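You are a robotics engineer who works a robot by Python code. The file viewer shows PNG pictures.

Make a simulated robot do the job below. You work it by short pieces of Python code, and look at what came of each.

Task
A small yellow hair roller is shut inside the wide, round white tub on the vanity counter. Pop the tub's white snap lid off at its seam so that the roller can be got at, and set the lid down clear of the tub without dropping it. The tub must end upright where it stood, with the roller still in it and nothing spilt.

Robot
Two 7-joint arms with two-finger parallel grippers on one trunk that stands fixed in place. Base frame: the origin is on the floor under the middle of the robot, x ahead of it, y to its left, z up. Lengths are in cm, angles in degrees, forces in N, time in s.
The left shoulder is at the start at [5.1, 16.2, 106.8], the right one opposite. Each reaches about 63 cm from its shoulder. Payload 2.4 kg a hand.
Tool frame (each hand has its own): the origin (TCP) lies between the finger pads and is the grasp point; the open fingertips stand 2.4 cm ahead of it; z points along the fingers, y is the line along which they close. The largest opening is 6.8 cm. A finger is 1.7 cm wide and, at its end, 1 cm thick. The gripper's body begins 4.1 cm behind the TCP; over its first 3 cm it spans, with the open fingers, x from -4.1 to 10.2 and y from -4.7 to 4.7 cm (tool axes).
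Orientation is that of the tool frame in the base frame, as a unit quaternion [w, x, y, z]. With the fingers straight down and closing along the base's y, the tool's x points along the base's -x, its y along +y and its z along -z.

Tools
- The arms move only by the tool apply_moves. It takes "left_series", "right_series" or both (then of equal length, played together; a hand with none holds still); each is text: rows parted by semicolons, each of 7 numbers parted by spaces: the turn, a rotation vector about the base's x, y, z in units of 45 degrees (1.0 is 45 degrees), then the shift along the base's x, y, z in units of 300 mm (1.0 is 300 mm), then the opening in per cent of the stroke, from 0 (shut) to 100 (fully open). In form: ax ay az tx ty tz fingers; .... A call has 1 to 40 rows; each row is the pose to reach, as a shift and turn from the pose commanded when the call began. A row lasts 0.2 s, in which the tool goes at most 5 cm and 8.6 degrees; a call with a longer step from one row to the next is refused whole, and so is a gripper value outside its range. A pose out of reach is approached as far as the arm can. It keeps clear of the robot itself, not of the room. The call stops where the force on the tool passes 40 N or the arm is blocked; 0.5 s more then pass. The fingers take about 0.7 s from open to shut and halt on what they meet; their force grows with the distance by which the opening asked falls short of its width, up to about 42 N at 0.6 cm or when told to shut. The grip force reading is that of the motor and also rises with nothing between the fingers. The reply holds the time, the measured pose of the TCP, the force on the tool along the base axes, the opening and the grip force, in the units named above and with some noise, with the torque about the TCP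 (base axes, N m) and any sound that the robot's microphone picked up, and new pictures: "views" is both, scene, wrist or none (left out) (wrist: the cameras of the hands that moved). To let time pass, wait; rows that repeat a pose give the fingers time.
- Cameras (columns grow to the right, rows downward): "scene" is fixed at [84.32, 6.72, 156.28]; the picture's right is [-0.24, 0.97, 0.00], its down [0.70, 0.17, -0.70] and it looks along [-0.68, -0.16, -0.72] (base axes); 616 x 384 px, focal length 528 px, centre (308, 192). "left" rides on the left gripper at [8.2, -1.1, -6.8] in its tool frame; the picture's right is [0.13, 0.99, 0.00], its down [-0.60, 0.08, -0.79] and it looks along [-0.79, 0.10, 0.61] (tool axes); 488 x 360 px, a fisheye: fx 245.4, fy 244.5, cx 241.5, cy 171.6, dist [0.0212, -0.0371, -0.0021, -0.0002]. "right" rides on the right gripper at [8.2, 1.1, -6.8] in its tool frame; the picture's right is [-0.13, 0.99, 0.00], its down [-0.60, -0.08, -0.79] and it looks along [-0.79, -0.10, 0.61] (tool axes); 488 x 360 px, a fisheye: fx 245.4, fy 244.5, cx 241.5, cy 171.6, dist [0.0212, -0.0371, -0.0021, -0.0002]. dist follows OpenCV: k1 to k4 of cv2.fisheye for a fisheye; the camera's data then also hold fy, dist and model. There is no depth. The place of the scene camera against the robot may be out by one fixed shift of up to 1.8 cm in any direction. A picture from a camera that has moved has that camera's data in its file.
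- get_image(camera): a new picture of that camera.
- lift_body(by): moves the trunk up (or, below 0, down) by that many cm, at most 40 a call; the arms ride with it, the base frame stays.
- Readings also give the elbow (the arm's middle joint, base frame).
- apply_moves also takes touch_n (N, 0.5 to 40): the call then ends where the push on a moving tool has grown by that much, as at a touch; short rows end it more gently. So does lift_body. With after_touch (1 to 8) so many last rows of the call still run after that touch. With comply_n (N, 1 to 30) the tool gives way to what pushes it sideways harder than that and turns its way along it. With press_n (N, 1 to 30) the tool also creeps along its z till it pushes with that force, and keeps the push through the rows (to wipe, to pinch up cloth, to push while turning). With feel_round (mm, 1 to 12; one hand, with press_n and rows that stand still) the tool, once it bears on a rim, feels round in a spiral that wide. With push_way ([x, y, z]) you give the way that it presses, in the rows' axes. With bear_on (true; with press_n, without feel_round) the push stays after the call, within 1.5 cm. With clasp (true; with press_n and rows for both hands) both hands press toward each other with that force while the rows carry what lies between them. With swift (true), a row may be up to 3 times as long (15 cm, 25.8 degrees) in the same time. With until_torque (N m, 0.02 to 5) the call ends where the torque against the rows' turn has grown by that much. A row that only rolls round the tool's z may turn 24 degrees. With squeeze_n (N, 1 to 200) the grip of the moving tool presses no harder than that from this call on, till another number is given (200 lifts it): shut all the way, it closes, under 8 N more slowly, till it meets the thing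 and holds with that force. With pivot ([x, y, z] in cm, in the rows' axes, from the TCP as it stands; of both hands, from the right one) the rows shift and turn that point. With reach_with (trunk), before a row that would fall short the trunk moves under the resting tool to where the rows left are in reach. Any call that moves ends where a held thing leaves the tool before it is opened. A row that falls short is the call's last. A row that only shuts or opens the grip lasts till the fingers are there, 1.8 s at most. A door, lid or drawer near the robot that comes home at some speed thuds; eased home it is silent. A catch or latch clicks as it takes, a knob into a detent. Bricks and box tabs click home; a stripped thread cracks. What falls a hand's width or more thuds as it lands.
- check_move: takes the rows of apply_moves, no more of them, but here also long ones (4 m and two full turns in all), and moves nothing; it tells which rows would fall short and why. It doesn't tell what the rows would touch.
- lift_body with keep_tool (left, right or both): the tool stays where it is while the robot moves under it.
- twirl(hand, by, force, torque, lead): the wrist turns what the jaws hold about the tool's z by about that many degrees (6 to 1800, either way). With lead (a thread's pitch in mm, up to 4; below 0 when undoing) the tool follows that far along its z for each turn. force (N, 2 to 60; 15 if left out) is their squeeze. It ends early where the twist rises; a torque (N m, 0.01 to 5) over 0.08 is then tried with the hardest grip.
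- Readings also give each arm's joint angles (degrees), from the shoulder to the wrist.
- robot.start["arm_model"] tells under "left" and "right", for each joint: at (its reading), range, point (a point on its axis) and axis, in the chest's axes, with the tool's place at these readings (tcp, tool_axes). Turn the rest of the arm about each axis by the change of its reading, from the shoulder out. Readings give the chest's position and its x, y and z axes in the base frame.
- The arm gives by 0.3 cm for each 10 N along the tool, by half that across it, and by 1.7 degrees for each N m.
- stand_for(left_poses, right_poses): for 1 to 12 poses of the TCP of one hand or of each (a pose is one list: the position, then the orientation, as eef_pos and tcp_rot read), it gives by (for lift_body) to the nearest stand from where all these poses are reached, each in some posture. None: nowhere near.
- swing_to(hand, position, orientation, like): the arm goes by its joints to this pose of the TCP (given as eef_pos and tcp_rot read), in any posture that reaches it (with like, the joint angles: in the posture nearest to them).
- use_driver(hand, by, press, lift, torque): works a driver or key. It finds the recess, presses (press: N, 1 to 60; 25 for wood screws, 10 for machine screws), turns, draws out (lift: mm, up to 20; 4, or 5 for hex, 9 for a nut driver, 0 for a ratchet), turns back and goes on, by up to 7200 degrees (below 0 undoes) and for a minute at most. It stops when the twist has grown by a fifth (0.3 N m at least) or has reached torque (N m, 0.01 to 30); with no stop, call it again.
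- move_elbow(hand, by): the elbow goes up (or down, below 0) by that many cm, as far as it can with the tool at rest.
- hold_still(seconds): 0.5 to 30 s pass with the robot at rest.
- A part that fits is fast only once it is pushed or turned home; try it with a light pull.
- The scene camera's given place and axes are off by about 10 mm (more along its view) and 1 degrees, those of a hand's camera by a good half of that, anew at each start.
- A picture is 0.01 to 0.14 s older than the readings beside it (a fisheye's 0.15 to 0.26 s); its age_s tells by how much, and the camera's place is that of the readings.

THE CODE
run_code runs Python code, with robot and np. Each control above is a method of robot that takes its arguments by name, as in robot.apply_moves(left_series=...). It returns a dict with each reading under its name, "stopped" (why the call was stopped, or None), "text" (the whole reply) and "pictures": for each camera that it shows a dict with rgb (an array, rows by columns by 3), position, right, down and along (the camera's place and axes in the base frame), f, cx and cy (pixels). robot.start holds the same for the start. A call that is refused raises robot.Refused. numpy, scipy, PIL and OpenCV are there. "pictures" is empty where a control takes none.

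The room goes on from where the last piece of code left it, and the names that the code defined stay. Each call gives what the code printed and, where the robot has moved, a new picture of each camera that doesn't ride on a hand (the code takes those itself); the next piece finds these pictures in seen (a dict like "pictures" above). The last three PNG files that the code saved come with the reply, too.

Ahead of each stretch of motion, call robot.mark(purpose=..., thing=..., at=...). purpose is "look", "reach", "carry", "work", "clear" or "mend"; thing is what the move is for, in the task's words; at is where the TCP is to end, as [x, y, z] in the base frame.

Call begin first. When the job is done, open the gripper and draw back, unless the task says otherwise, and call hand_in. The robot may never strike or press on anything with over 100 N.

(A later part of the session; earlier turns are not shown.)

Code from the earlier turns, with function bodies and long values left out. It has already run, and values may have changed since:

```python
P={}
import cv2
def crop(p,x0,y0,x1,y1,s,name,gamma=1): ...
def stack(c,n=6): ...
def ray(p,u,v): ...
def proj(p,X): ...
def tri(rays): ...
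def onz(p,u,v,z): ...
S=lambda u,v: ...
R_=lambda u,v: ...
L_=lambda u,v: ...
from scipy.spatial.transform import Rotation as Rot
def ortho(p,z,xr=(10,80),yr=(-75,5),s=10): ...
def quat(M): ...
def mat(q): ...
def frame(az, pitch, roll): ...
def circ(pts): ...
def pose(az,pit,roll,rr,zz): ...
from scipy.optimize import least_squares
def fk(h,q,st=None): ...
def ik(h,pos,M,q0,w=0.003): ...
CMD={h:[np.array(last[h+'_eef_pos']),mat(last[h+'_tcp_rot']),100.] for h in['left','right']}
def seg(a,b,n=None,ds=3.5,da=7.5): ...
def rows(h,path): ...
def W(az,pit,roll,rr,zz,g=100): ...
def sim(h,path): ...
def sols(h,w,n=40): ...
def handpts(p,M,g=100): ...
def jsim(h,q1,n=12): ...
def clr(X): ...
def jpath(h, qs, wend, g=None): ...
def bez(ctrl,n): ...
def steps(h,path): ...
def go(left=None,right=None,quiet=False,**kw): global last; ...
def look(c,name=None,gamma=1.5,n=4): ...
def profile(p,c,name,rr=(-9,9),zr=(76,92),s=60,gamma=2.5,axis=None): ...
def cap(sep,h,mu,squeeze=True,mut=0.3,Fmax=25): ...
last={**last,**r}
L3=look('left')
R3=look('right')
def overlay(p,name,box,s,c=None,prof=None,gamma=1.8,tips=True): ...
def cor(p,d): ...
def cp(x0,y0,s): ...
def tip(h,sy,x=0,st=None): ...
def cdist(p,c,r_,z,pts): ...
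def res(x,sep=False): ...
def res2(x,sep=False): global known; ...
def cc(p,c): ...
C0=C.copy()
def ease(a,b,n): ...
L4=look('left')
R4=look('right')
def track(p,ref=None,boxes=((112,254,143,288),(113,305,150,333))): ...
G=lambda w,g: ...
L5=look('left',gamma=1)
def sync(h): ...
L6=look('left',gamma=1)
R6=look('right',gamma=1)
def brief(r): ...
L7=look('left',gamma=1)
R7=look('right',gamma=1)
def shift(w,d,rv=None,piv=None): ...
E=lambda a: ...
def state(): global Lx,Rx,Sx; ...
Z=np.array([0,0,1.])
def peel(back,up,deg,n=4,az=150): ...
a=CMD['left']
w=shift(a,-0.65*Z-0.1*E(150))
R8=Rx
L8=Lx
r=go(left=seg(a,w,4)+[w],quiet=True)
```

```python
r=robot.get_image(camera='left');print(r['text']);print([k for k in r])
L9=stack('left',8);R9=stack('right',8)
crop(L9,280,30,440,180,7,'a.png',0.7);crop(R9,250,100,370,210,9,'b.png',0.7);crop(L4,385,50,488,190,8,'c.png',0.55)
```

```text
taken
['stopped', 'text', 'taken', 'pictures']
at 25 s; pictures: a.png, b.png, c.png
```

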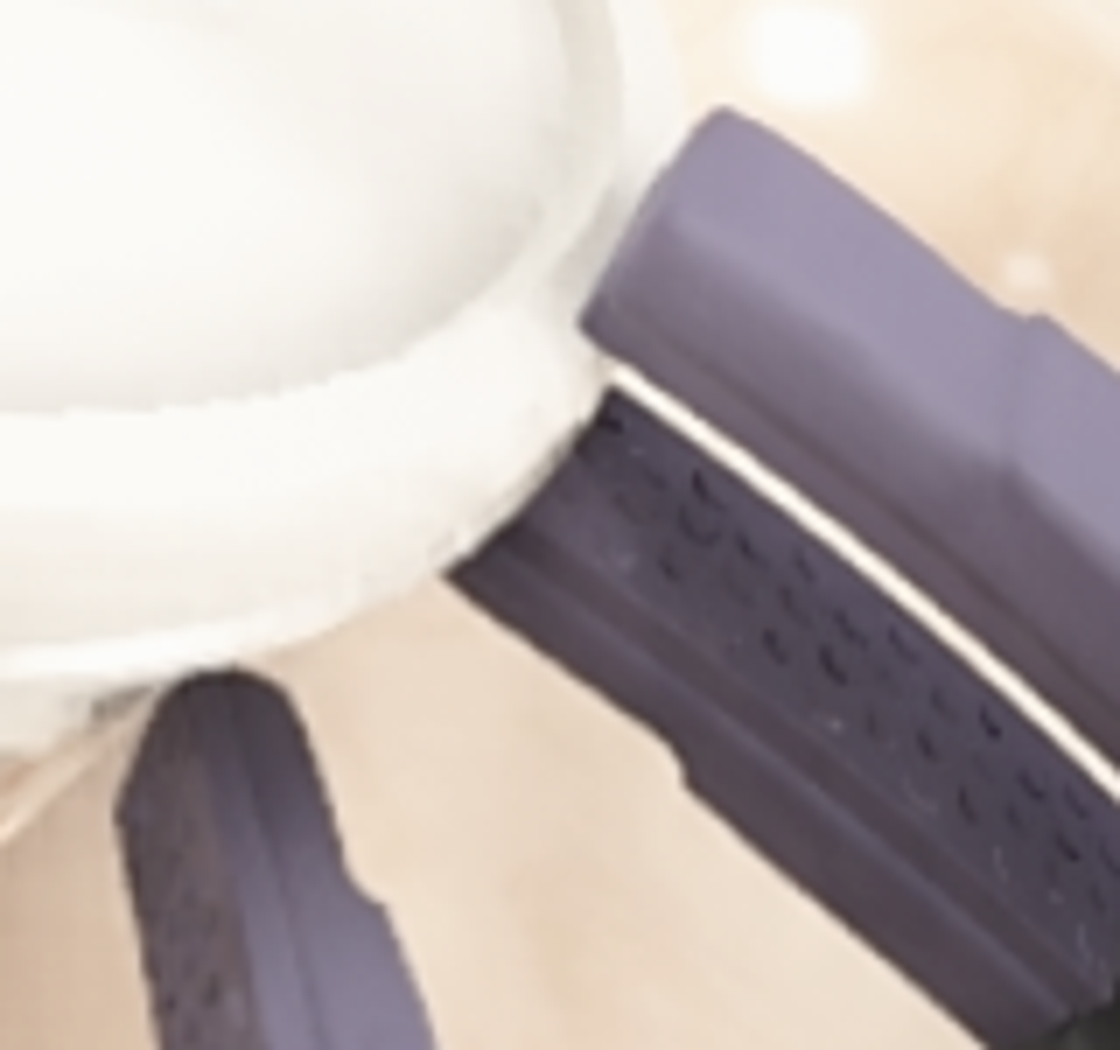

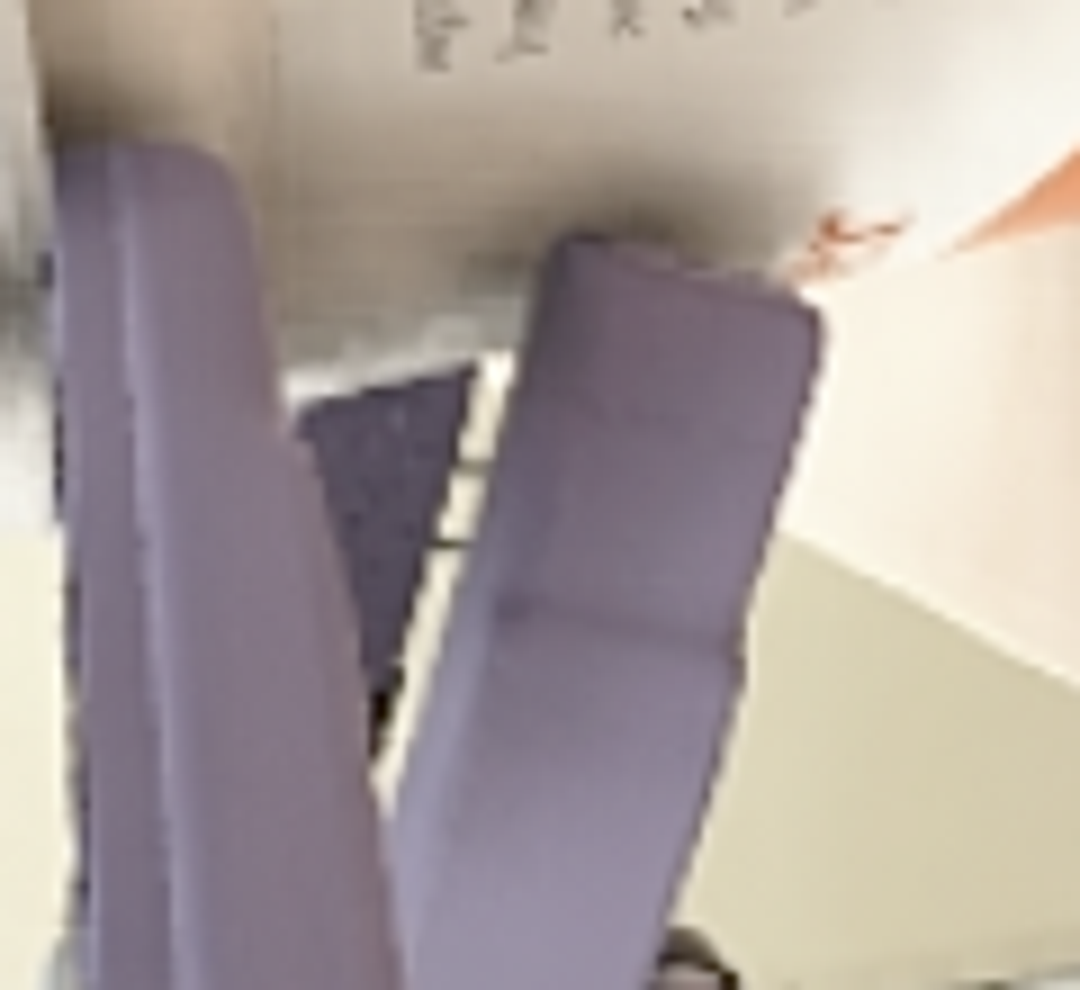

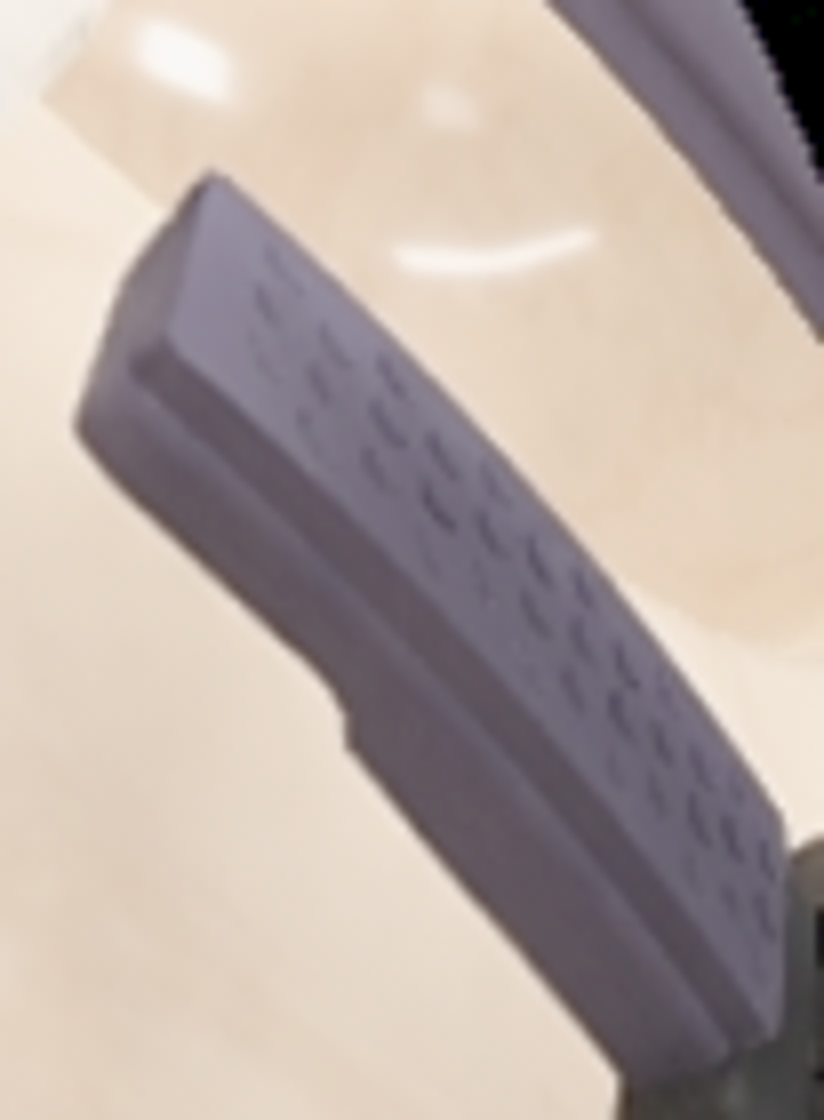

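```python
def rwall(z):return 4.6+0.09*(z-77.1)
C7=C0+[0.75,-0.27]
R7c=cc(R7,'right')
def hit(p,u,v,c):
    o,d=ray(p,u,v);ts=np.arange(5,25,0.01);Xs=o+ts[:,None]*d
    m=np.linalg.norm(Xs[:,:2]-c,axis=1)<rwall(Xs[:,2])
    return Xs[np.argmax(m)] if m.any() else None
gray=lambda p:cv2.cvtColor(p['rgb'],cv2.COLOR_RGB2GRAY)
def hp(p):
    g=gray(p).astype(np.float32);return np.clip(128+200*(cv2.GaussianBlur(g,(0,0),.8)/(cv2.GaussianBlur(g,(0,0),6)+5)-1),0,255).astype(np.uint8)
mask=np.zeros((360,488),np.uint8);cv2.fillPoly(mask,[np.array([(284,8),(365,8),(395,40),(402,85),(392,115),(350,122),(295,118)])],255)
f0=cv2.goodFeaturesToTrack(hp(R7),80,0.03,5,mask=mask)
X0=[hit(R7c,*f[0],C7) for f in f0];ok=[x is not None for x in X0];f0=f0[ok];X0=np.array([x for x in X0 if x is not None]);B0=np.r_[C7,77.1]
def tubpose(p):
    f1,st,_=cv2.calcOpticalFlowPyrLK(hp(R7),hp(p),f0,None,winSize=(19,19),maxLevel=3);m=st[:,0]>0;pc=cc(p,'right')
    f=lambda x:(proj(pc,Rot.from_rotvec(np.radians(x[3:])).apply(X0[m]-B0)+B0+x[:3])-f1[m,0]).ravel()
    s=least_squares(f,np.zeros(6),loss='cauchy',f_scale=.5);x=s.x;Q=Rot.from_rotvec(np.radians(x[3:])).as_matrix()
    T=lambda Y:(np.array(Y))@Q.T+B0+x[:3]
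    lo=T(-6.05*E(6)+9.3*Z);up=T(-5.87*E(6)+10.75*Z);Mr=mat(last['right_tcp_rot'])
    print('base',(B0+x[:3]).round(2),'rot',x[3:].round(1),'res',np.median(abs(s.fun)).round(2),'skirt in tool',(Mr.T@(lo-last['right_eef_pos'])).round(2),(Mr.T@(up-last['right_eef_pos'])).round(2))
    return B0+x[:3],Q
tubpose(R9)
def brace(c,azr,beta,psi,zc,gap=0,g=100,lat=0):
    u=E(azr);t=E(azr-90);b=np.radians(beta);cdir=np.cos(b)*u+np.sin(b)*Z;y=-cdir;x=np.cross(y,t)
    s=np.radians(psi);z=np.cos(s)*t-np.sin(s)*x;x=np.cross(y,z);M=np.c_[x,y,z]
    Pc=np.r_[c,zc]-(rwall(zc)+gap)*u-lat*t
    return [Pc-M@np.array([-.8,3.4*g/100+.1,2.4]),M,g]
for psi in(10,15,25,35):
    w=brace(C0,6,36,psi,83.4);q,e=ik('left',w[0],w[1],np.array(last['left_joint angles']));print(psi,w[0].round(1),q.round(0),round(e,2),(w[0]+w[1]@[-.8,-3.5,2.4]).round(2),(w[0]+w[1]@[.85,3.5,2.4]).round(2))
```

```text
base [ 43.56 -32.53  77.44] rot [-0.  -0.8 -2.3] res 0.08 skirt in tool [0.03 1.06 2.15] [ 0.02 -0.4   2.21]
10 [ 40.6 -30.6  86.4] [ 120.  -17. -101.   66.    6.   -2. -113.] 0.0 [ 44.37 -32.42  87.51] [ 37.81 -33.4   84.71]
15 [ 40.5 -30.7  86.6] [ 129.  -19. -108.   66.   11.   -4. -108.] 0.0 [ 44.37 -32.42  87.51] [ 37.85 -33.54  84.69]
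25 [ 40.3 -31.   86.9] [ 137.  -23. -111.   65.   76.  -10. -162.] 0.03 [ 44.37 -32.42  87.51] [ 37.93 -33.8   84.61]
35 [ 40.2 -31.3  87.1] [ 132.  -23.  -98.   64.   76.  -31. -172.] 0.99 [ 44.37 -32.42  87.51] [ 38.04 -34.04  84.49]
at 25 s; pictures: none, as the robot has not moved
```

```python
Mr=mat(last['right_tcp_rot']);print(Mr.T@(R9['position']-last['right_eef_pos']),Mr.T@R9['along'],Mr.T@R9['right'],Mr[:,2])
print(R7['position'],R9['position'],R7['right'],R9['right'])
def box(lo,hi,d=0.35):
    g=np.meshgrid(*[np.linspace(a,b,max(2,int((b-a)/d)+1)) for a,b in zip(lo,hi)]);return np.c_[g[0].ravel(),g[1].ravel(),g[2].ravel()]
def parts(w,h,op=None):
    o=(3.4*w[2]/100 if op is None else op/2)+.1;cy=-1.1 if h=='left' else 1.1
    D={'f+':np.vstack([box([-.85,o,.5],[.85,o+1,2.4]),box([-.95,o,-4.1],[.95,o+1.25,.5])]),
       'f-':np.vstack([box([-.85,-o-1,.5],[.85,-o,2.4]),box([-.95,-o-1.25,-4.1],[.95,-o,.5])]),
       'rail':box([-1.6,-4.2,-8],[1.6,4.2,-4.1],.6),'motor':box([-4.1,-1.8,-8],[-1,1.8,-4.1],.6),
       'wrist':box([-3.5,-3.5,-19],[3.5,3.5,-8.5],1),'cam':box([7,cy-1.4,-9],[10.2,cy+1.4,-5.8],.6)}
    return {k:v@w[1].T+w[0] for k,v in D.items()}
from scipy.spatial import cKDTree
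def dtub(Y,c):
    r_=np.linalg.norm(Y[:,:2]-c,axis=1);z=Y[:,2]
    def cyl(R,z0,z1):
        a=r_-R;b=np.maximum(z0-z,z-z1);return np.hypot(np.maximum(a,0),np.maximum(b,0))+np.minimum(np.maximum(a,b),0)
    ring=np.hypot(np.maximum(abs(r_-5.6)-.3,0),np.maximum(abs(z-87.2)-.65,0))
    return np.minimum.reduce([cyl(rwall(z),77,86.4),cyl(5.55,85.3,86.4),cyl(6.05,86.4,87.45),ring])
def clear_left(w,c,wr,op=1.3):
    T=cKDTree(np.vstack(list(parts(wr,'right',op).values())));D=parts(w,'left')
    return ' '.join('%s %.1f/%.1f'%(k,dtub(v,c).min(),T.query(v)[0].min()) for k,v in D.items())
C=C0.copy();wr=W(6,2,90,7.95,87.2)
wB=brace(C0,6,42,14,83.4,gap=0.35)
print(wB[0],wB[0]+wB[1]@[-.8,-3.5,2.4])
a=[np.array(last['left_eef_pos']),mat(last['left_tcp_rot']),100]
tipL=lambda w:w[0]+w[1]@[-.8,3.5,2.4]
print(tipL(a),tipL(wB))
mid=[None,frame(-58,14,42),100];mid[0]=np.array([36.9,-30.3,83.5])-mid[1]@[-.8,3.5,2.4]
print(mid[0]+mid[1]@[-.8,-3.5,2.4])
for w in seg(a,shift(a,2*E(130)),2)+seg(shift(a,2*E(130)),mid,6)+seg(mid,wB,6):print(tipL(w).round(1),clear_left(w,C0,wr))
```

```text
[ 8.25179173  1.29709685 -6.82186726] [-0.78618286 -0.10335234  0.60922833] [-1.29716956e-01  9.91598828e-01  8.57303306e-04] [ 0.99337713  0.09498951 -0.06464425]
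[ 30.61 -42.47  86.45] [ 29.25 -41.95  86.94] [-0.0466  0.1268 -0.9909] [-0.076   0.1311 -0.9885]
[ 39.84549132 -30.7516441   86.75029253] [ 43.55837155 -32.50833802  88.08391424]
[ 38.10631861 -31.40426871  82.09658335] [ 38.38485495 -33.05209652  83.4       ]
[ 41.91203134 -28.5043111   88.04478197]
[ 37.5 -30.6  82.1] f+ 1.0/1.7 f- 0.7/7.7 rail 4.7/3.5 motor 6.1/6.2 wrist 8.5/5.9 cam 6.4/7.9
[ 36.8 -29.9  82.1] f+ 1.8/2.1 f- 1.5/7.9 rail 5.7/3.8 motor 7.0/6.5 wrist 9.5/6.7 cam 7.1/8.0
[ 36.7 -30.   82.3] f+ 2.0/1.9 f- 0.9/7.3 rail 5.6/3.5 motor 6.6/6.4 wrist 9.6/6.5 cam 7.5/7.2
[ 36.7 -30.1  82.5] f+ 2.2/1.8 f- 0.2/6.7 rail 5.4/3.4 motor 6.2/6.3 wrist 9.6/6.4 cam 7.9/6.6
[ 36.7 -30.1  82.7] f+ 2.4/1.7 f- -0.5/6.1 rail 5.3/3.3 motor 5.9/6.2 wrist 9.7/6.3 cam 8.3/6.0
[ 36.7 -30.2  82.9] f+ 2.4/1.6 f- -0.5/5.4 rail 5.2/3.3 motor 5.6/6.2 wrist 9.6/6.3 cam 8.7/5.6
[ 36.8 -30.3  83.2] f+ 2.3/1.4 f- -0.4/4.7 rail 5.2/3.3 motor 5.3/6.2 wrist 9.6/6.3 cam 9.1/5.3
[ 36.9 -30.3  83.5] f+ 2.1/1.3 f- 0.4/4.0 rail 5.1/3.4 motor 5.1/6.3 wrist 9.5/6.3 cam 9.5/5.0
[ 37.1 -30.8  83.5] f+ 1.7/0.9 f- 0.5/3.8 rail 4.3/3.2 motor 4.4/6.3 wrist 8.7/6.2 cam 9.2/4.9
[ 37.4 -31.2  83.5] f+ 1.4/0.7 f- 0.6/3.7 rail 3.6/3.2 motor 3.7/6.4 wrist 8.0/6.1 cam 8.8/4.8
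[ 37.6 -31.7  83.5] f+ 1.1/0.6 f- 0.6/3.7 rail 2.9/3.2 motor 3.0/6.5 wrist 7.3/6.0 cam 8.4/4.7
[ 37.9 -32.2  83.4] f+ 0.8/0.6 f- 0.6/3.7 rail 2.2/3.4 motor 2.2/6.4 wrist 6.6/5.8 cam 8.0/4.6
[ 38.1 -32.6  83.4] f+ 0.5/0.6 f- 0.6/3.8 rail 1.5/3.5 motor 1.5/6.0 wrist 5.8/5.8 cam 7.6/4.6
[ 38.4 -33.1  83.4] f+ 0.3/0.6 f- 0.6/3.9 rail 0.8/3.8 motor 0.8/5.5 wrist 5.1/5.8 cam 7.2/4.7
at 25 s; pictures: none, as the robot has not moved
```

```python
from scipy.interpolate import PchipInterpolator
def spline(ws,ks,off=(0,0,0)):
    off=np.array(off,float);M0=ws[0][1]
    Y=np.array([np.r_[w[0]+w[1]@off,Rot.from_matrix(w[1]@M0.T).as_rotvec(),w[2]] for w in ws]);f=PchipInterpolator(ks,Y);out=[]
    for k in range(1,ks[-1]+1):
        y=f(k);M=Rot.from_rotvec(y[3:6]).as_matrix()@M0;out.append([y[:3]-M@off,M,float(np.clip(y[6],0,100))])
    return out
OFF=np.array([-.8,3.5,2.4])
def byt(tp,M,g=100):return [np.array(tp)-M@OFF,M,g]
wB=brace(C0,6,41.5,16,83.3,gap=0.45)
ws=[CMD['left'],byt([36.6,-29.6,82.4],frame(-50,19,8)),byt([36.2,-29.0,83.1],frame(-52,16,32)),byt([36.5,-29.6,83.45],frame(-57,14,48)),byt([37.5,-31.6,83.3],brace(C0,6,47,22,83.3)[1]),wB]
pL=spline(ws,[0,4,8,11,16,20],OFF)
print(CMD['right'][0],steps('left',pL))
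for w in pL:print(tipL(w).round(1),clear_left(w,C0,wr))
print(robot.check_move(left_series=rows('left',pL))['text'])
def campose(p,h):
    # TCP pose from the camera's place in a picture
    p0=P[h];M0=mat(robot.start[h+'_tcp_rot']);B=lambda q:np.c_[q['right'],q['down'],q['along']]
    M=B(p)@np.linalg.inv(B(p0))@M0;return p['position']-M@[8.2,-1.1 if h=='left' else 1.1,-6.8],M
for nm,p in[('0',P['right']),('3',R3),('4',R4),('6',R6),('7',R7),('8',R8),('9',R9)]:print('R',nm,campose(p,'right')[0].round(2))
for nm,p in[('0',P['left']),('3',L3),('4',L4),('5',L5),('6',L6),('7',L7),('8',L8),('9',L9)]:print('L',nm,campose(p,'left')[0].round(2))
```

```text
[ 35.13026627 -32.95742439  87.86385572] (np.float64(0.857199026114628), np.float64(7.216418030232394))
[ 37.8 -30.8  82.1] f+ 0.6/1.8 f- 0.5/7.8 rail 4.4/3.4 motor 5.7/6.2 wrist 8.2/5.6 cam 6.1/7.8
[ 37.3 -30.3  82.2] f+ 1.3/1.8 f- 0.9/7.7 rail 5.1/3.4 motor 6.3/6.2 wrist 9.0/6.0 cam 6.8/7.6
[ 36.9 -29.9  82.3] f+ 1.9/1.9 f- 1.3/7.6 rail 5.7/3.5 motor 6.8/6.4 wrist 9.6/6.4 cam 7.4/7.4
[ 36.6 -29.6  82.4] f+ 2.3/2.1 f- 1.3/7.5 rail 6.0/3.7 motor 7.0/6.5 wrist 10.0/6.6 cam 7.9/7.3
[ 36.4 -29.4  82.6] f+ 2.5/2.2 f- 1.1/7.3 rail 6.2/3.8 motor 7.1/6.6 wrist 10.4/6.8 cam 8.4/7.0
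[ 36.3 -29.2  82.7] f+ 2.7/2.4 f- 0.6/7.0 rail 6.4/3.9 motor 7.1/6.7 wrist 10.7/6.9 cam 8.9/6.6
[ 36.2 -29.1  82.9] f+ 3.0/2.4 f- 0.4/6.5 rail 6.6/4.0 motor 7.1/6.7 wrist 11.0/6.9 cam 9.4/6.2
[ 36.2 -29.   83.1] f+ 3.1/2.4 f- 0.3/5.9 rail 6.7/4.1 motor 7.0/6.8 wrist 11.1/7.0 cam 9.8/5.9
[ 36.2 -29.1  83.3] f+ 3.2/2.4 f- 0.3/5.2 rail 6.6/4.1 motor 6.7/6.7 wrist 11.0/7.0 cam 10.1/5.6
[ 36.4 -29.3  83.4] f+ 3.0/2.3 f- 0.3/4.4 rail 6.3/4.0 motor 6.3/6.6 wrist 10.7/6.9 cam 10.3/5.2
[ 36.5 -29.6  83.4] f+ 2.7/2.0 f- 0.6/3.8 rail 5.9/3.9 motor 5.9/6.5 wrist 10.3/6.9 cam 10.3/4.7
[ 36.7 -29.9  83.4] f+ 2.5/1.7 f- 0.8/3.4 rail 5.4/3.8 motor 5.4/6.5 wrist 9.8/6.8 cam 10.1/4.7
[ 36.8 -30.3  83.4] f+ 2.2/1.4 f- 1.0/3.1 rail 4.7/3.6 motor 4.8/6.4 wrist 9.1/6.7 cam 9.7/4.6
[ 37.1 -30.7  83.4] f+ 1.8/1.1 f- 1.0/2.9 rail 4.1/3.5 motor 4.1/6.4 wrist 8.4/6.5 cam 9.4/4.4
[ 37.3 -31.2  83.3] f+ 1.5/0.9 f- 1.0/2.8 rail 3.4/3.3 motor 3.4/6.4 wrist 7.7/6.2 cam 9.0/4.3
[ 37.5 -31.6  83.3] f+ 1.2/0.8 f- 0.9/2.9 rail 2.8/3.2 motor 2.8/6.4 wrist 7.1/5.9 cam 8.7/4.1
[ 37.7 -32.   83.3] f+ 1.0/0.7 f- 0.9/3.0 rail 2.3/3.2 motor 2.3/6.4 wrist 6.6/5.7 cam 8.3/4.1
[ 37.9 -32.3  83.3] f+ 0.8/0.7 f- 0.8/3.2 rail 1.8/3.3 motor 1.8/6.1 wrist 6.1/5.6 cam 8.0/4.2
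[ 38.1 -32.7  83.3] f+ 0.6/0.7 f- 0.6/3.5 rail 1.3/3.4 motor 1.3/5.8 wrist 5.6/5.5 cam 7.6/4.3
[ 38.3 -33.1  83.3] f+ 0.4/0.6 f- 0.5/3.8 rail 0.8/3.6 motor 0.8/5.5 wrist 5.2/5.5 cam 7.2/4.5
every row is in reach
R 0 [ 22.65 -23.55 108.61]
R 3 [ 30.22 -36.17  87.97]
R 4 [ 34.44 -33.49  87.23]
R 6 [ 36.38 -33.55  87.23]
R 7 [ 36.56 -33.61  87.35]
R 8 [ 35.32 -33.17  87.67]
R 9 [ 35.3  -33.14  87.69]
L 0 [ 32.61  23.2  111.16]
L 3 [ 34.28 -22.84  86.  ]
L 4 [ 40.02 -27.76  80.34]
L 5 [ 40.29 -28.02  80.06]
L 6 [ 39.82 -27.62  84.19]
L 7 [ 39.82 -27.62  84.18]
L 8 [ 39.53 -27.51  84.18]
L 9 [ 39.62 -27.69  83.66]
at 25 s; pictures: scene
```

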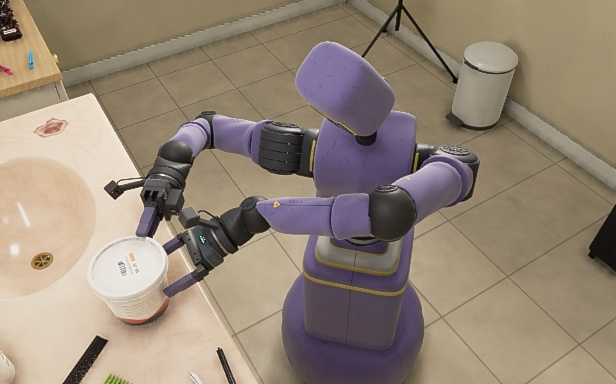

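```python
ws=[CMD['left'],byt([36.5,-29.4,82.4],frame(-50,19,7)),byt([35.9,-28.5,83.2],frame(-52,16,32)),byt([36.3,-29.2,83.6],frame(-57,14,49))]
pL=spline(ws,[0,4,8,12],OFF)
print([clear_left(w,C0,wr).split(' rail')[0] for w in pL])
a=CMD['right'];b=[np.array([35.5,-33.15,87.45]),a[1],0];wP=W(6,1.5,90,7.85,87.28,28)
pR=ease(a,b,4)+[G(b,28)]+ease(G(b,28),wP,4)+[G(wP,22),G(wP,0),G(wP,0)]
robot.mark(purpose="mend",thing="white snap lid",at=[float(v) for v in wP[0]])
r=go(left=pL,right=pR,quiet=True);brief(r);state()
def tubpose(p):
    f1,st,_=cv2.calcOpticalFlowPyrLK(hp(R7),hp(p),f0,None,winSize=(19,19),maxLevel=3);m=st[:,0]>0;pc=cc(p,'right')
    f=lambda x:(proj(pc,Rot.from_rotvec(np.radians(x[3:])).apply(X0[m]-B0)+B0+x[:3])-f1[m,0]).ravel()
    s=least_squares(f,np.zeros(6),loss='cauchy',f_scale=.5);x=s.x;Q=Rot.from_rotvec(np.radians(x[3:])).as_matrix()
    T=lambda Y:(np.array(Y))@Q.T+B0+x[:3]
    lo=T(-6.05*E(6)+9.3*Z);up=T(-5.87*E(6)+10.75*Z);pr,Mr=campose(p,'right')
    print('base',(B0+x[:3]).round(2),'rot',x[3:].round(1),'res',np.median(abs(s.fun)).round(2),'skirt in tool',(Mr.T@(lo-pr)).round(2),(Mr.T@(up-pr)).round(2),'tcp',pr.round(2))
    return B0+x[:3],Q
tubpose(R7);tubpose(R6);tubpose(Rx)
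```

```text
['f+ 0.6/1.8 f- 0.5/7.8', 'f+ 1.3/1.9 f- 1.0/7.8', 'f+ 1.9/2.0 f- 1.4/7.7', 'f+ 2.4/2.3 f- 1.5/7.7', 'f+ 2.7/2.5 f- 1.4/7.6', 'f+ 3.1/2.5 f- 1.0/7.2', 'f+ 3.3/2.5 f- 0.9/6.8', 'f+ 3.5/2.5 f- 0.9/6.2', 'f+ 3.5/2.5 f- 0.9/5.7', 'f+ 3.5/2.5 f- 0.7/5.1', 'f+ 3.4/2.5 f- 0.5/4.6', 'f+ 3.1/2.4 f- 0.8/4.0']
left [36.92, -27.07, 87.22] F [-0.2, 0.3, 0.5] T [0.0, 0.02, -0.01] open 6.79 grip 0.1
right [36.03, -33.31, 87.21] F [0.6, 0.2, 0.3] T [-0.07, 0.06, 0.02] open 1.23 grip 41.8
stopped None ['t: 28.2']
[(array([-0.21,  0.63]), array([0.12, 0.03]), 0.98), (array([-0.12,  0.76]), array([0.14, 0.05]), 0.99)]
base [ 44.62 -32.75  77.1 ] rot [ 0. -0. -0.] res 0.0 skirt in tool [-0.02  0.88  2.09] [-0.02 -0.58  2.22] tcp [ 36.56 -33.61  87.35]
base [ 44.36 -32.79  76.97] rot [-0.3  0.1 -0.5] res 0.04 skirt in tool [-0.03  0.89  2.02] [-0.04 -0.56  2.16] tcp [ 36.38 -33.55  87.23]
base [ 44.01 -32.37  77.01] rot [-0.2 -0.  -0.7] res 0.04 skirt in tool [-0.16  0.88  2.11] [-0.17 -0.57  2.26] tcp [ 35.92 -33.27  87.24]
at 28 s; pictures: scene, left.png, right.png, c.png
```

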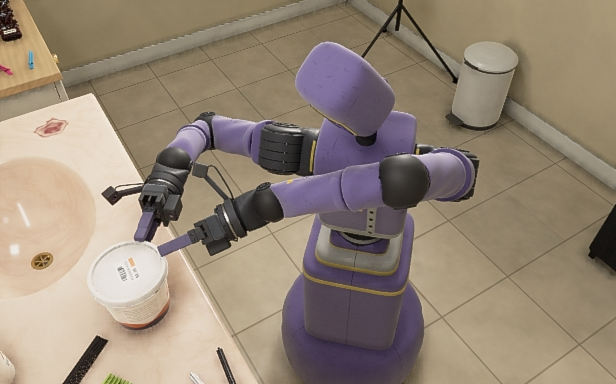

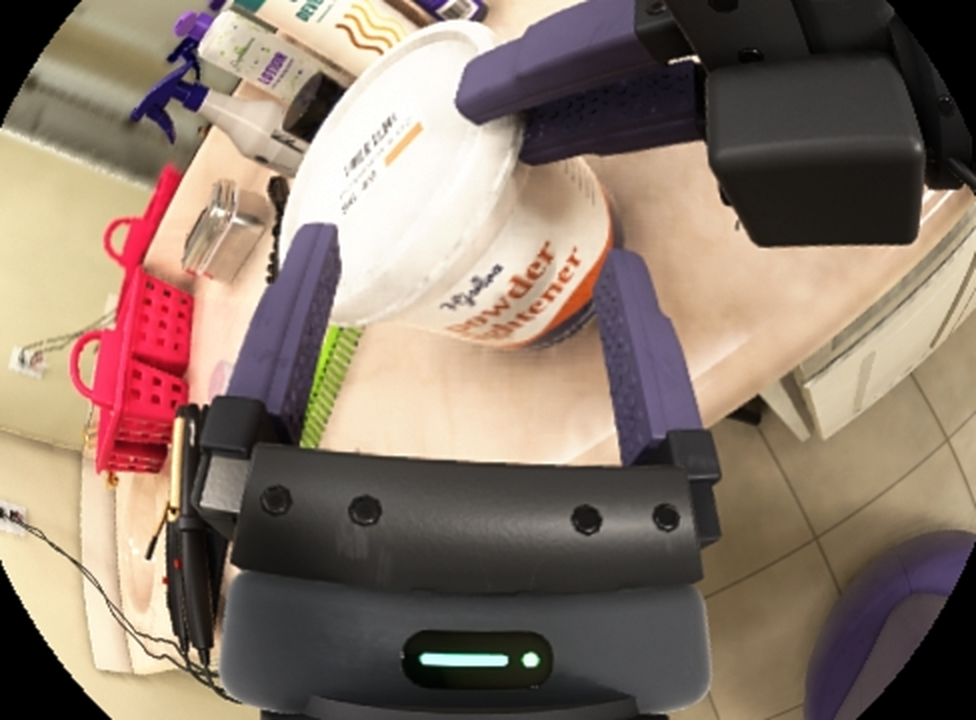

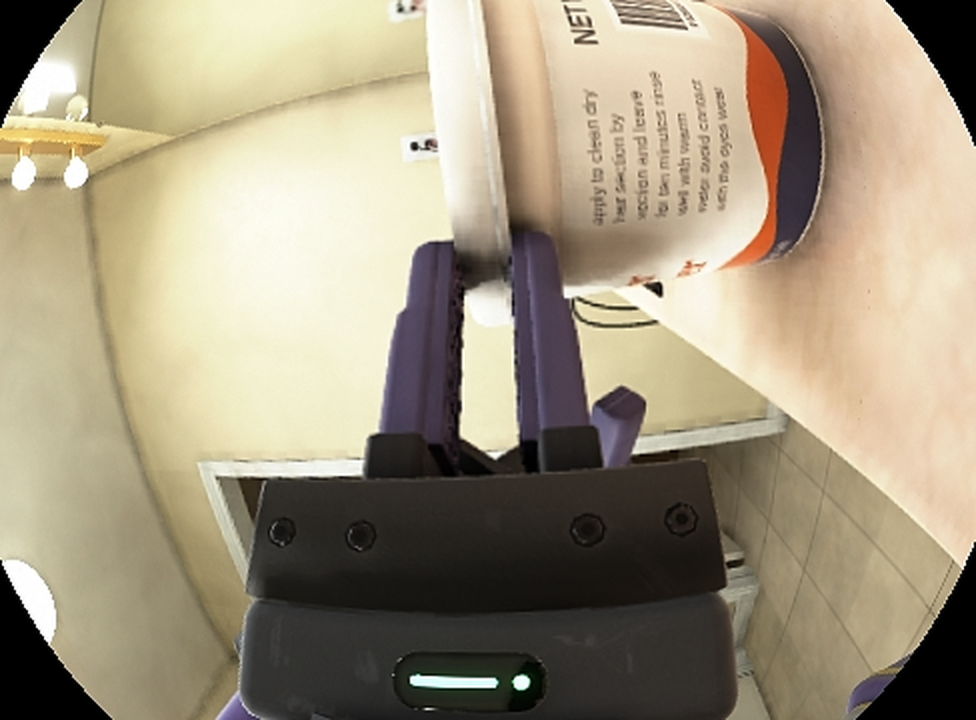

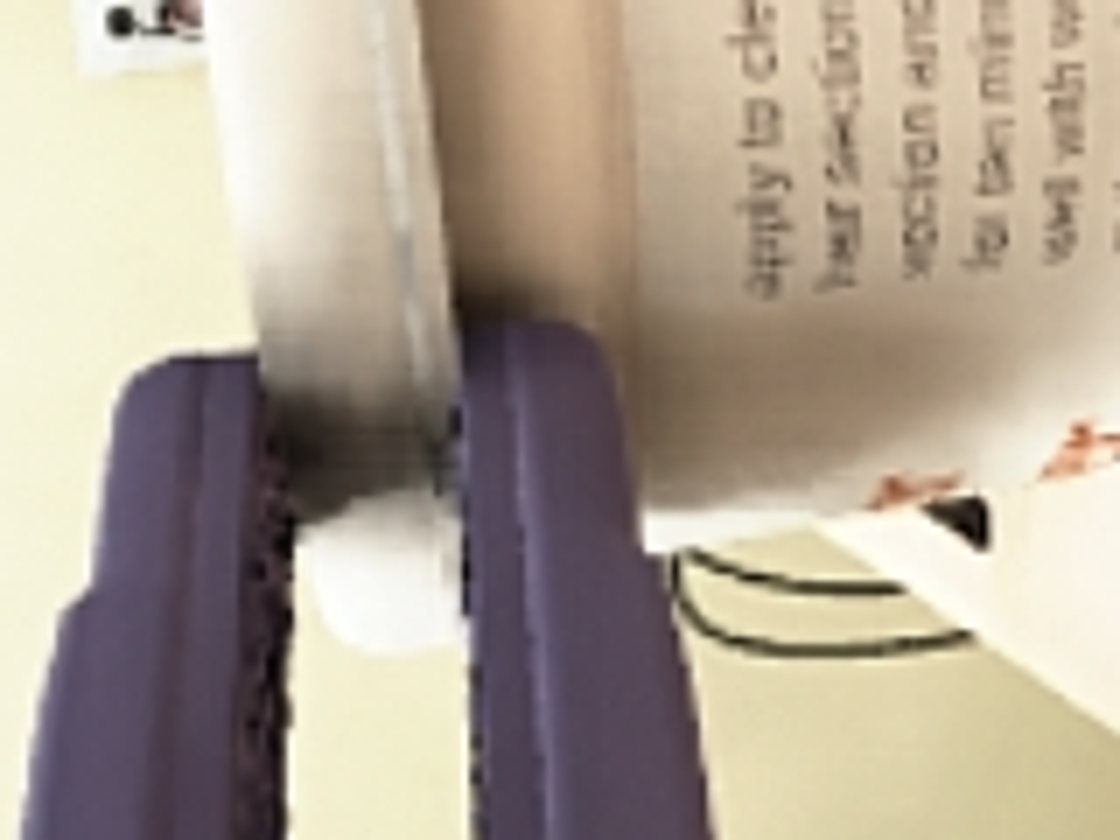

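```python
C1=np.array([44.0,-32.43])
wB=brace(C1,6,40.5,16,83.3,gap=0.35)
ws=[CMD['left'],byt([37.6,-31.6,83.3],brace(C1,6,47,22,83.3)[1]),wB]
pL=spline(ws,[0,5,9],OFF)
wr=list(campose(Rx,'right'))+[0]
for w in pL:print(clear_left(w,C1,wr))
ck=robot.check_move(left_series=rows('left',pL))['text'];print(ck);assert 'every row' in ck
robot.mark(purpose="reach",thing="white tub",at=[float(v) for v in wB[0]])
r=go(left=pL,quiet=True);brief(r);state();tubpose(Rx);print(wB[0],campose(Lx,'left')[0],last['left_joint angles'])
crop(Sx,70,170,250,340,6,'c.png',1.5)
```

```text
f+ 2.7/1.9 f- 0.9/3.5 rail 5.6/3.9 motor 5.6/6.6 wrist 10.0/7.0 cam 10.3/4.8
f+ 2.3/1.5 f- 1.0/3.1 rail 4.8/3.7 motor 4.8/6.5 wrist 9.2/6.7 cam 9.9/4.7
f+ 1.9/1.1 f- 1.0/3.0 rail 4.1/3.5 motor 4.1/6.4 wrist 8.4/6.4 cam 9.4/4.5
f+ 1.6/0.9 f- 1.0/3.0 rail 3.4/3.3 motor 3.4/6.4 wrist 7.7/6.2 cam 9.0/4.3
f+ 1.3/0.9 f- 0.9/3.0 rail 2.8/3.3 motor 2.8/6.5 wrist 7.1/5.9 cam 8.7/4.1
f+ 1.0/0.8 f- 0.9/3.2 rail 2.3/3.3 motor 2.2/6.3 wrist 6.5/5.7 cam 8.3/4.1
f+ 0.7/0.8 f- 0.8/3.4 rail 1.7/3.4 motor 1.7/6.0 wrist 6.0/5.5 cam 7.9/4.3
f+ 0.5/0.8 f- 0.6/3.8 rail 1.2/3.6 motor 1.2/5.7 wrist 5.5/5.5 cam 7.5/4.5
f+ 0.3/0.7 f- 0.4/4.1 rail 0.8/3.9 motor 0.8/5.5 wrist 5.1/5.6 cam 7.1/4.7
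every row is in reach
left [40.06, -30.78, 86.75] F [-1.6, 0.7, 3.2] T [-0.08, -0.13, -0.02] open 6.79 grip 0.1
right [36.03, -33.31, 87.22] F [1.0, -0.2, 0.9] T [-0.09, -0.03, 0.03] open 1.23 grip 42.0
stopped None ['t: 30.5']
[(array([ 6.35, -8.3 ]), array([-1.73,  0.23]), 0.41), (array([-0.1,  0.7]), array([0.13, 0.04]), 0.99)]
base [ 44.   -32.38  77.01] rot [-0.2 -0.  -0.8] res 0.03 skirt in tool [-0.17  0.88  2.11] [-0.17 -0.57  2.26] tcp [ 35.9  -33.27  87.24]
[ 40.02694292 -30.74957381  86.66085857] [ 40.12765514 -30.72782387  86.62898202] [130.0, -18.5, -107.0, 70.2, 15.7, -8.3, -116.1]
at 30 s; pictures: scene, left.png, right.png, c.png
```

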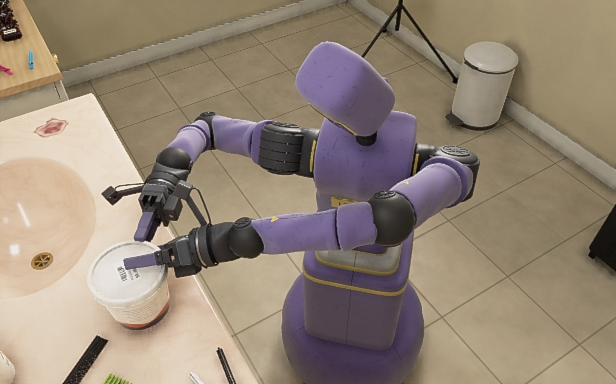

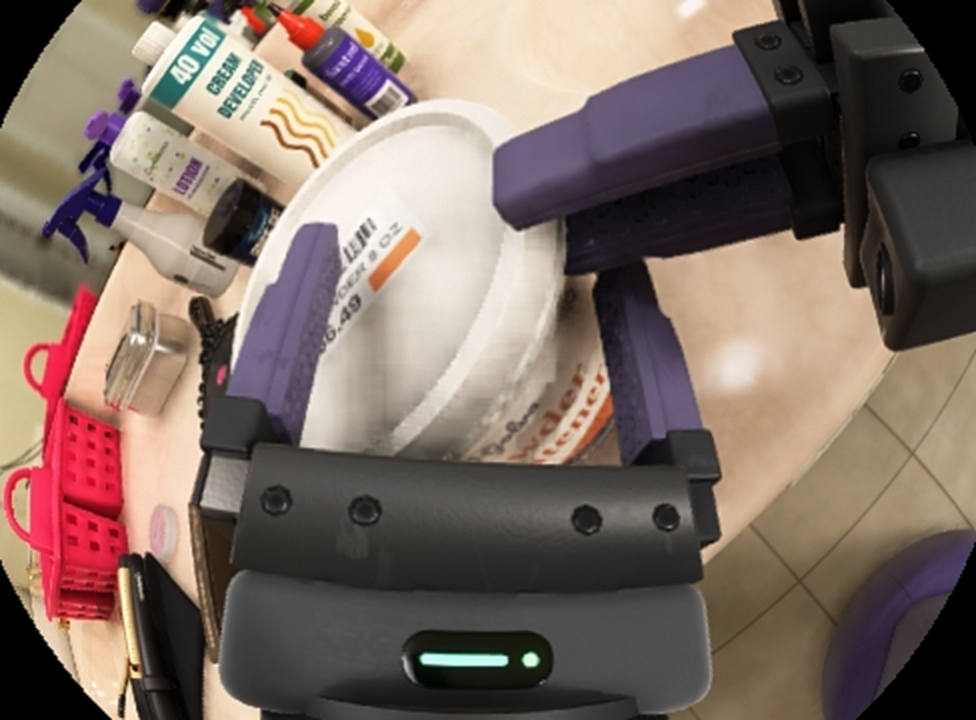

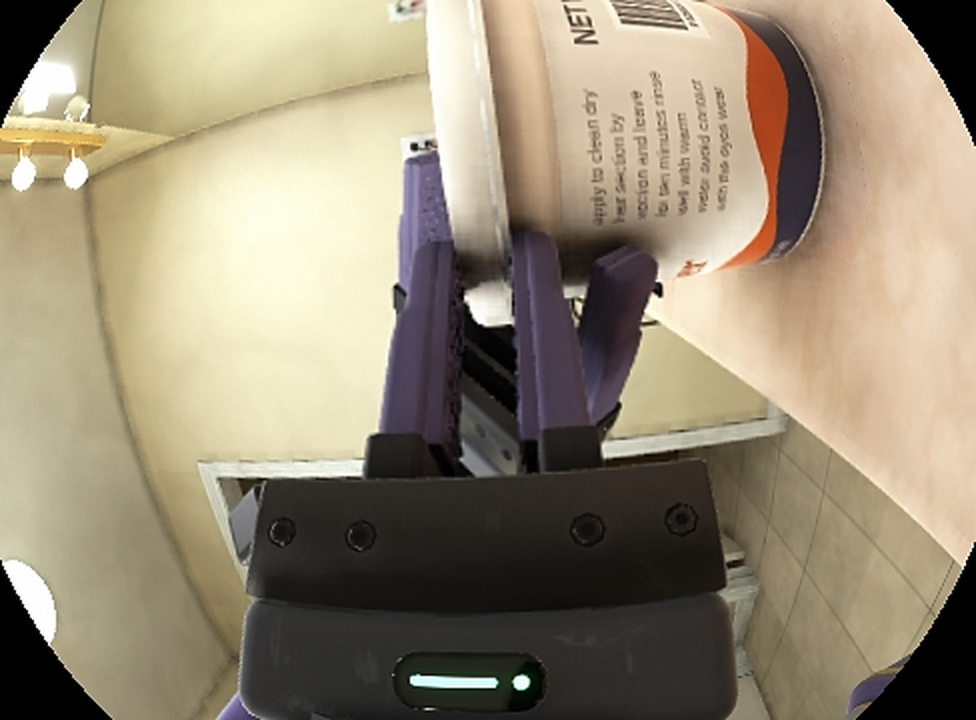

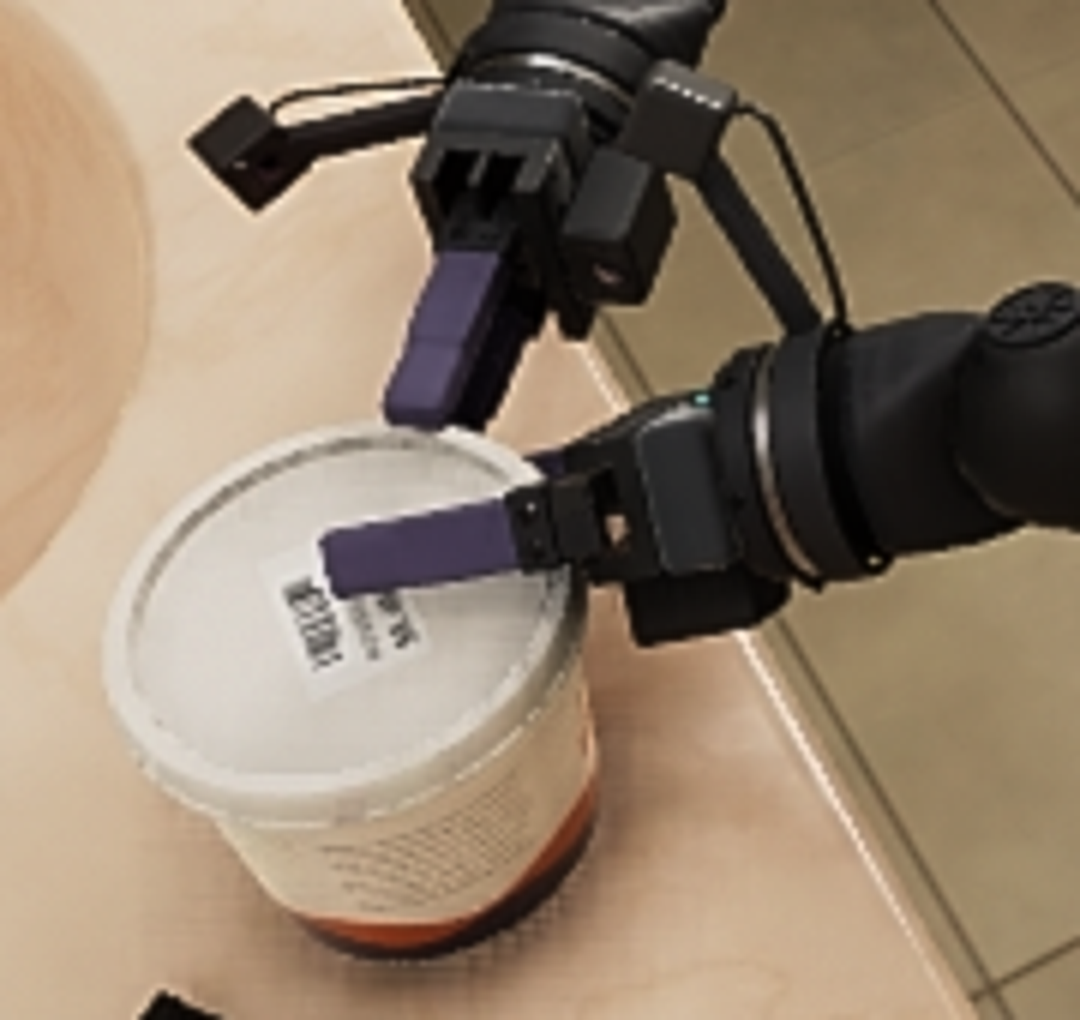

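```python
U=E(6);TT=np.cross(Z,U)
def wrench(r):
    out={}
    for h in('left','right'):
        F=np.array(r.get(h+'_mean force',r[h+'_force']));T=np.array(r[h+'_torque'])*100
        pin=CMD['right'][0]+2.2*CMD['right'][1][:,2]
        Mp=T+np.cross(CMD[h][0]-pin,F)
        print(h,'F(u,t,z)',np.round([F@U,F@TT,F[2]],1),'M about pinch',np.round([Mp@U,Mp@TT,Mp[2]]))
def pry(dl,dr,n=4,rl=None,rr=None,gl=None):
    a=CMD['left'];b=CMD['right']
    wl=shift(a,dl,rl,a[0]+a[1]@[-.8,-3.5,2.4]);wr_=shift(b,dr,rr,b[0]+2.2*b[1][:,2])
    if gl is not None:wl[2]=gl
    robot.mark(purpose="work",thing="white snap lid",at=[float(v) for v in wr_[0]])
    r=go(left=seg(a,wl,n)+[wl],right=seg(b,wr_,n)+[wr_],quiet=True);brief(r);wrench(r);return r
r=pry(0.55*U,-0.4*U+0.4*Z,5);state();tubpose(Rx);print(CMD['left'][0],campose(Lx,'left')[0])
```

```text
left [40.26, -30.87, 86.91] F [-13.9, 0.6, 6.4] T [-0.15, 0.11, -0.24] open 6.79 grip 0.0
right [35.88, -33.41, 87.34] F [13.3, 0.7, -7.2] T [-0.05, 0.22, -0.08] open 1.23 grip 42.2
stopped None ['t: 31.9']
left F(u,t,z) [-13.8   2.    6.4] M about pinch [ 2.  7. 11.]
right F(u,t,z) [13.3 -0.7 -7.2] M about pinch [-3.  7. -6.]
[(array([ 19.77, -10.08]), array([-2.57,  2.18]), 0.28), (array([-0.46,  0.14]), array([ 0.04, -0.06]), 1.0)]
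base [ 43.99 -32.44  77.13] rot [-0.1  0.4 -1. ] res 0.04 skirt in tool [-0.16  0.89  2.1 ] [-0.16 -0.57  2.25] tcp [ 35.98 -33.32  87.42]
[ 40.57392996 -30.69208316  86.66085857] [ 40.19412541 -30.77144248  86.67472414]
at 32 s; pictures: scene, left.png, right.png, c.png
```

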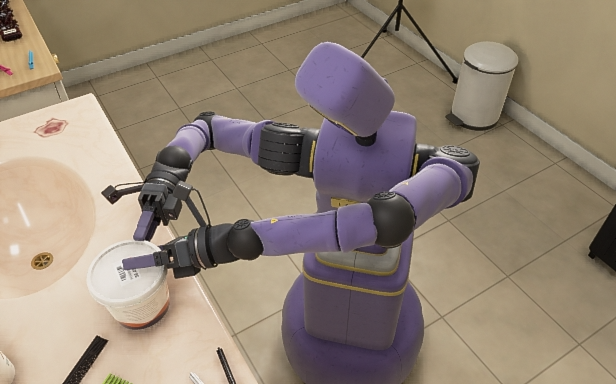

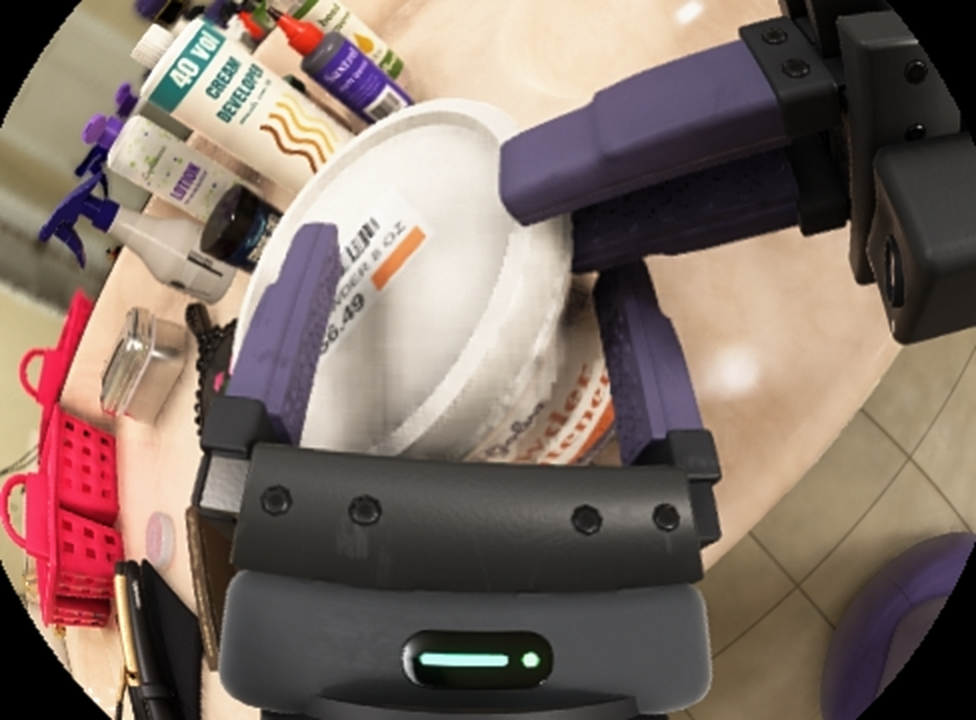

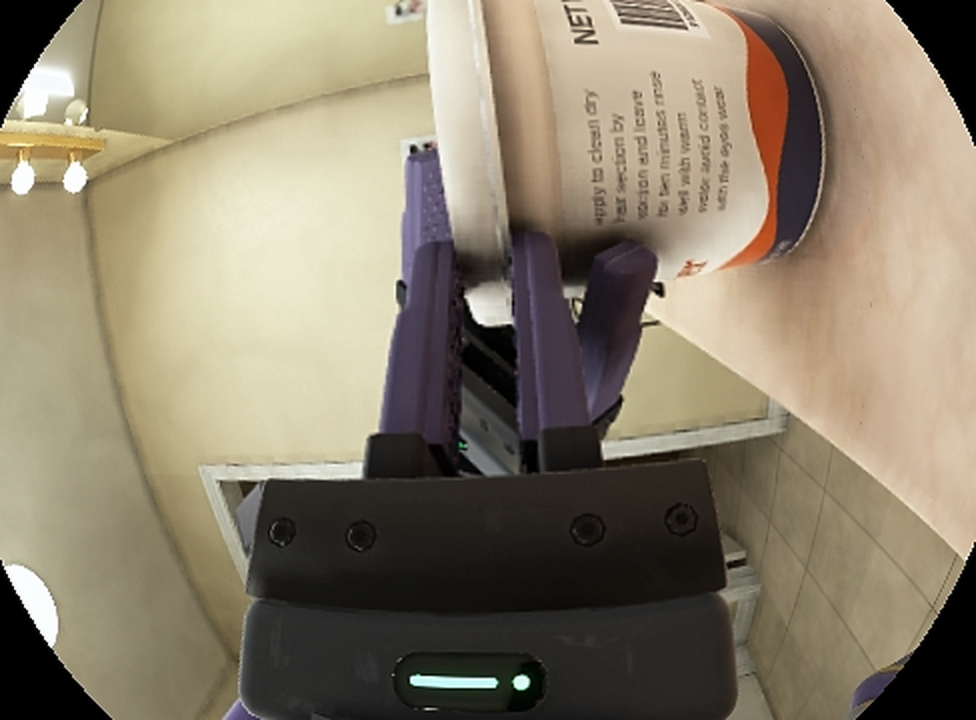

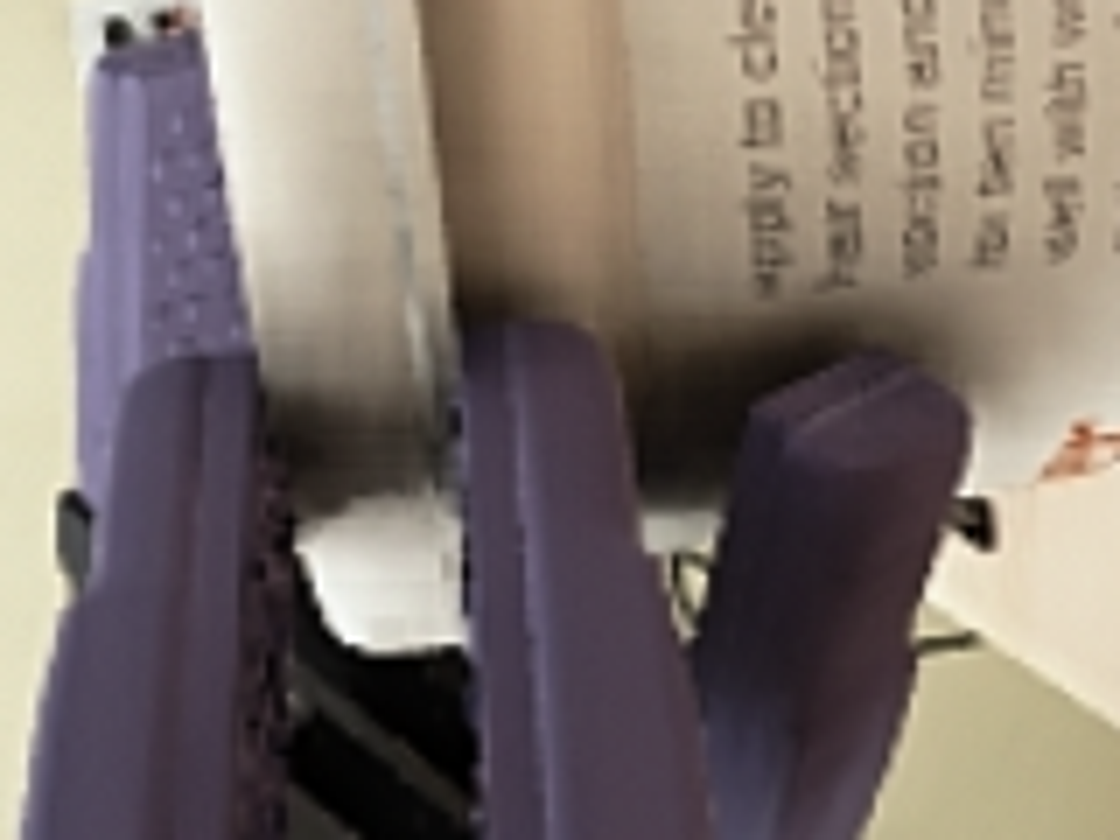

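```python
r=pry(0.22*U-0.15*Z,-0.25*U+0.25*Z,4);state();tubpose(Rx);print(CMD['left'][0],campose(Lx,'left')[0])
```

```text
left [40.07, -30.89, 86.85] F [-20.1, -0.5, 12.4] T [-0.29, 0.29, -0.35] open 6.79 grip 0.5
right [36.02, -33.42, 87.38] F [20.4, 0.3, -14.8] T [0.0, 0.25, -0.16] open 1.23 grip 42.1
stopped None ['t: 32.9']
left F(u,t,z) [-20.    1.6  12.4] M about pinch [ 3. 17. 13.]
right F(u,t,z) [ 20.3  -1.8 -14.8] M about pinch [  3.  -7. -12.]
[None, (array([-0.67, -0.63]), array([-0.08, -0.17]), 0.99)]
base [ 43.88 -32.57  77.03] rot [ 0.   0.8 -1. ] res 0.05 skirt in tool [-0.15  0.89  2.1 ] [-0.16 -0.57  2.25] tcp [ 35.94 -33.46  87.37]
[ 40.79272478 -30.6690869   86.51085857] [ 40.25031773 -30.85829549  86.85658445]
at 33 s; pictures: scene, left.png, right.png, c.png
```

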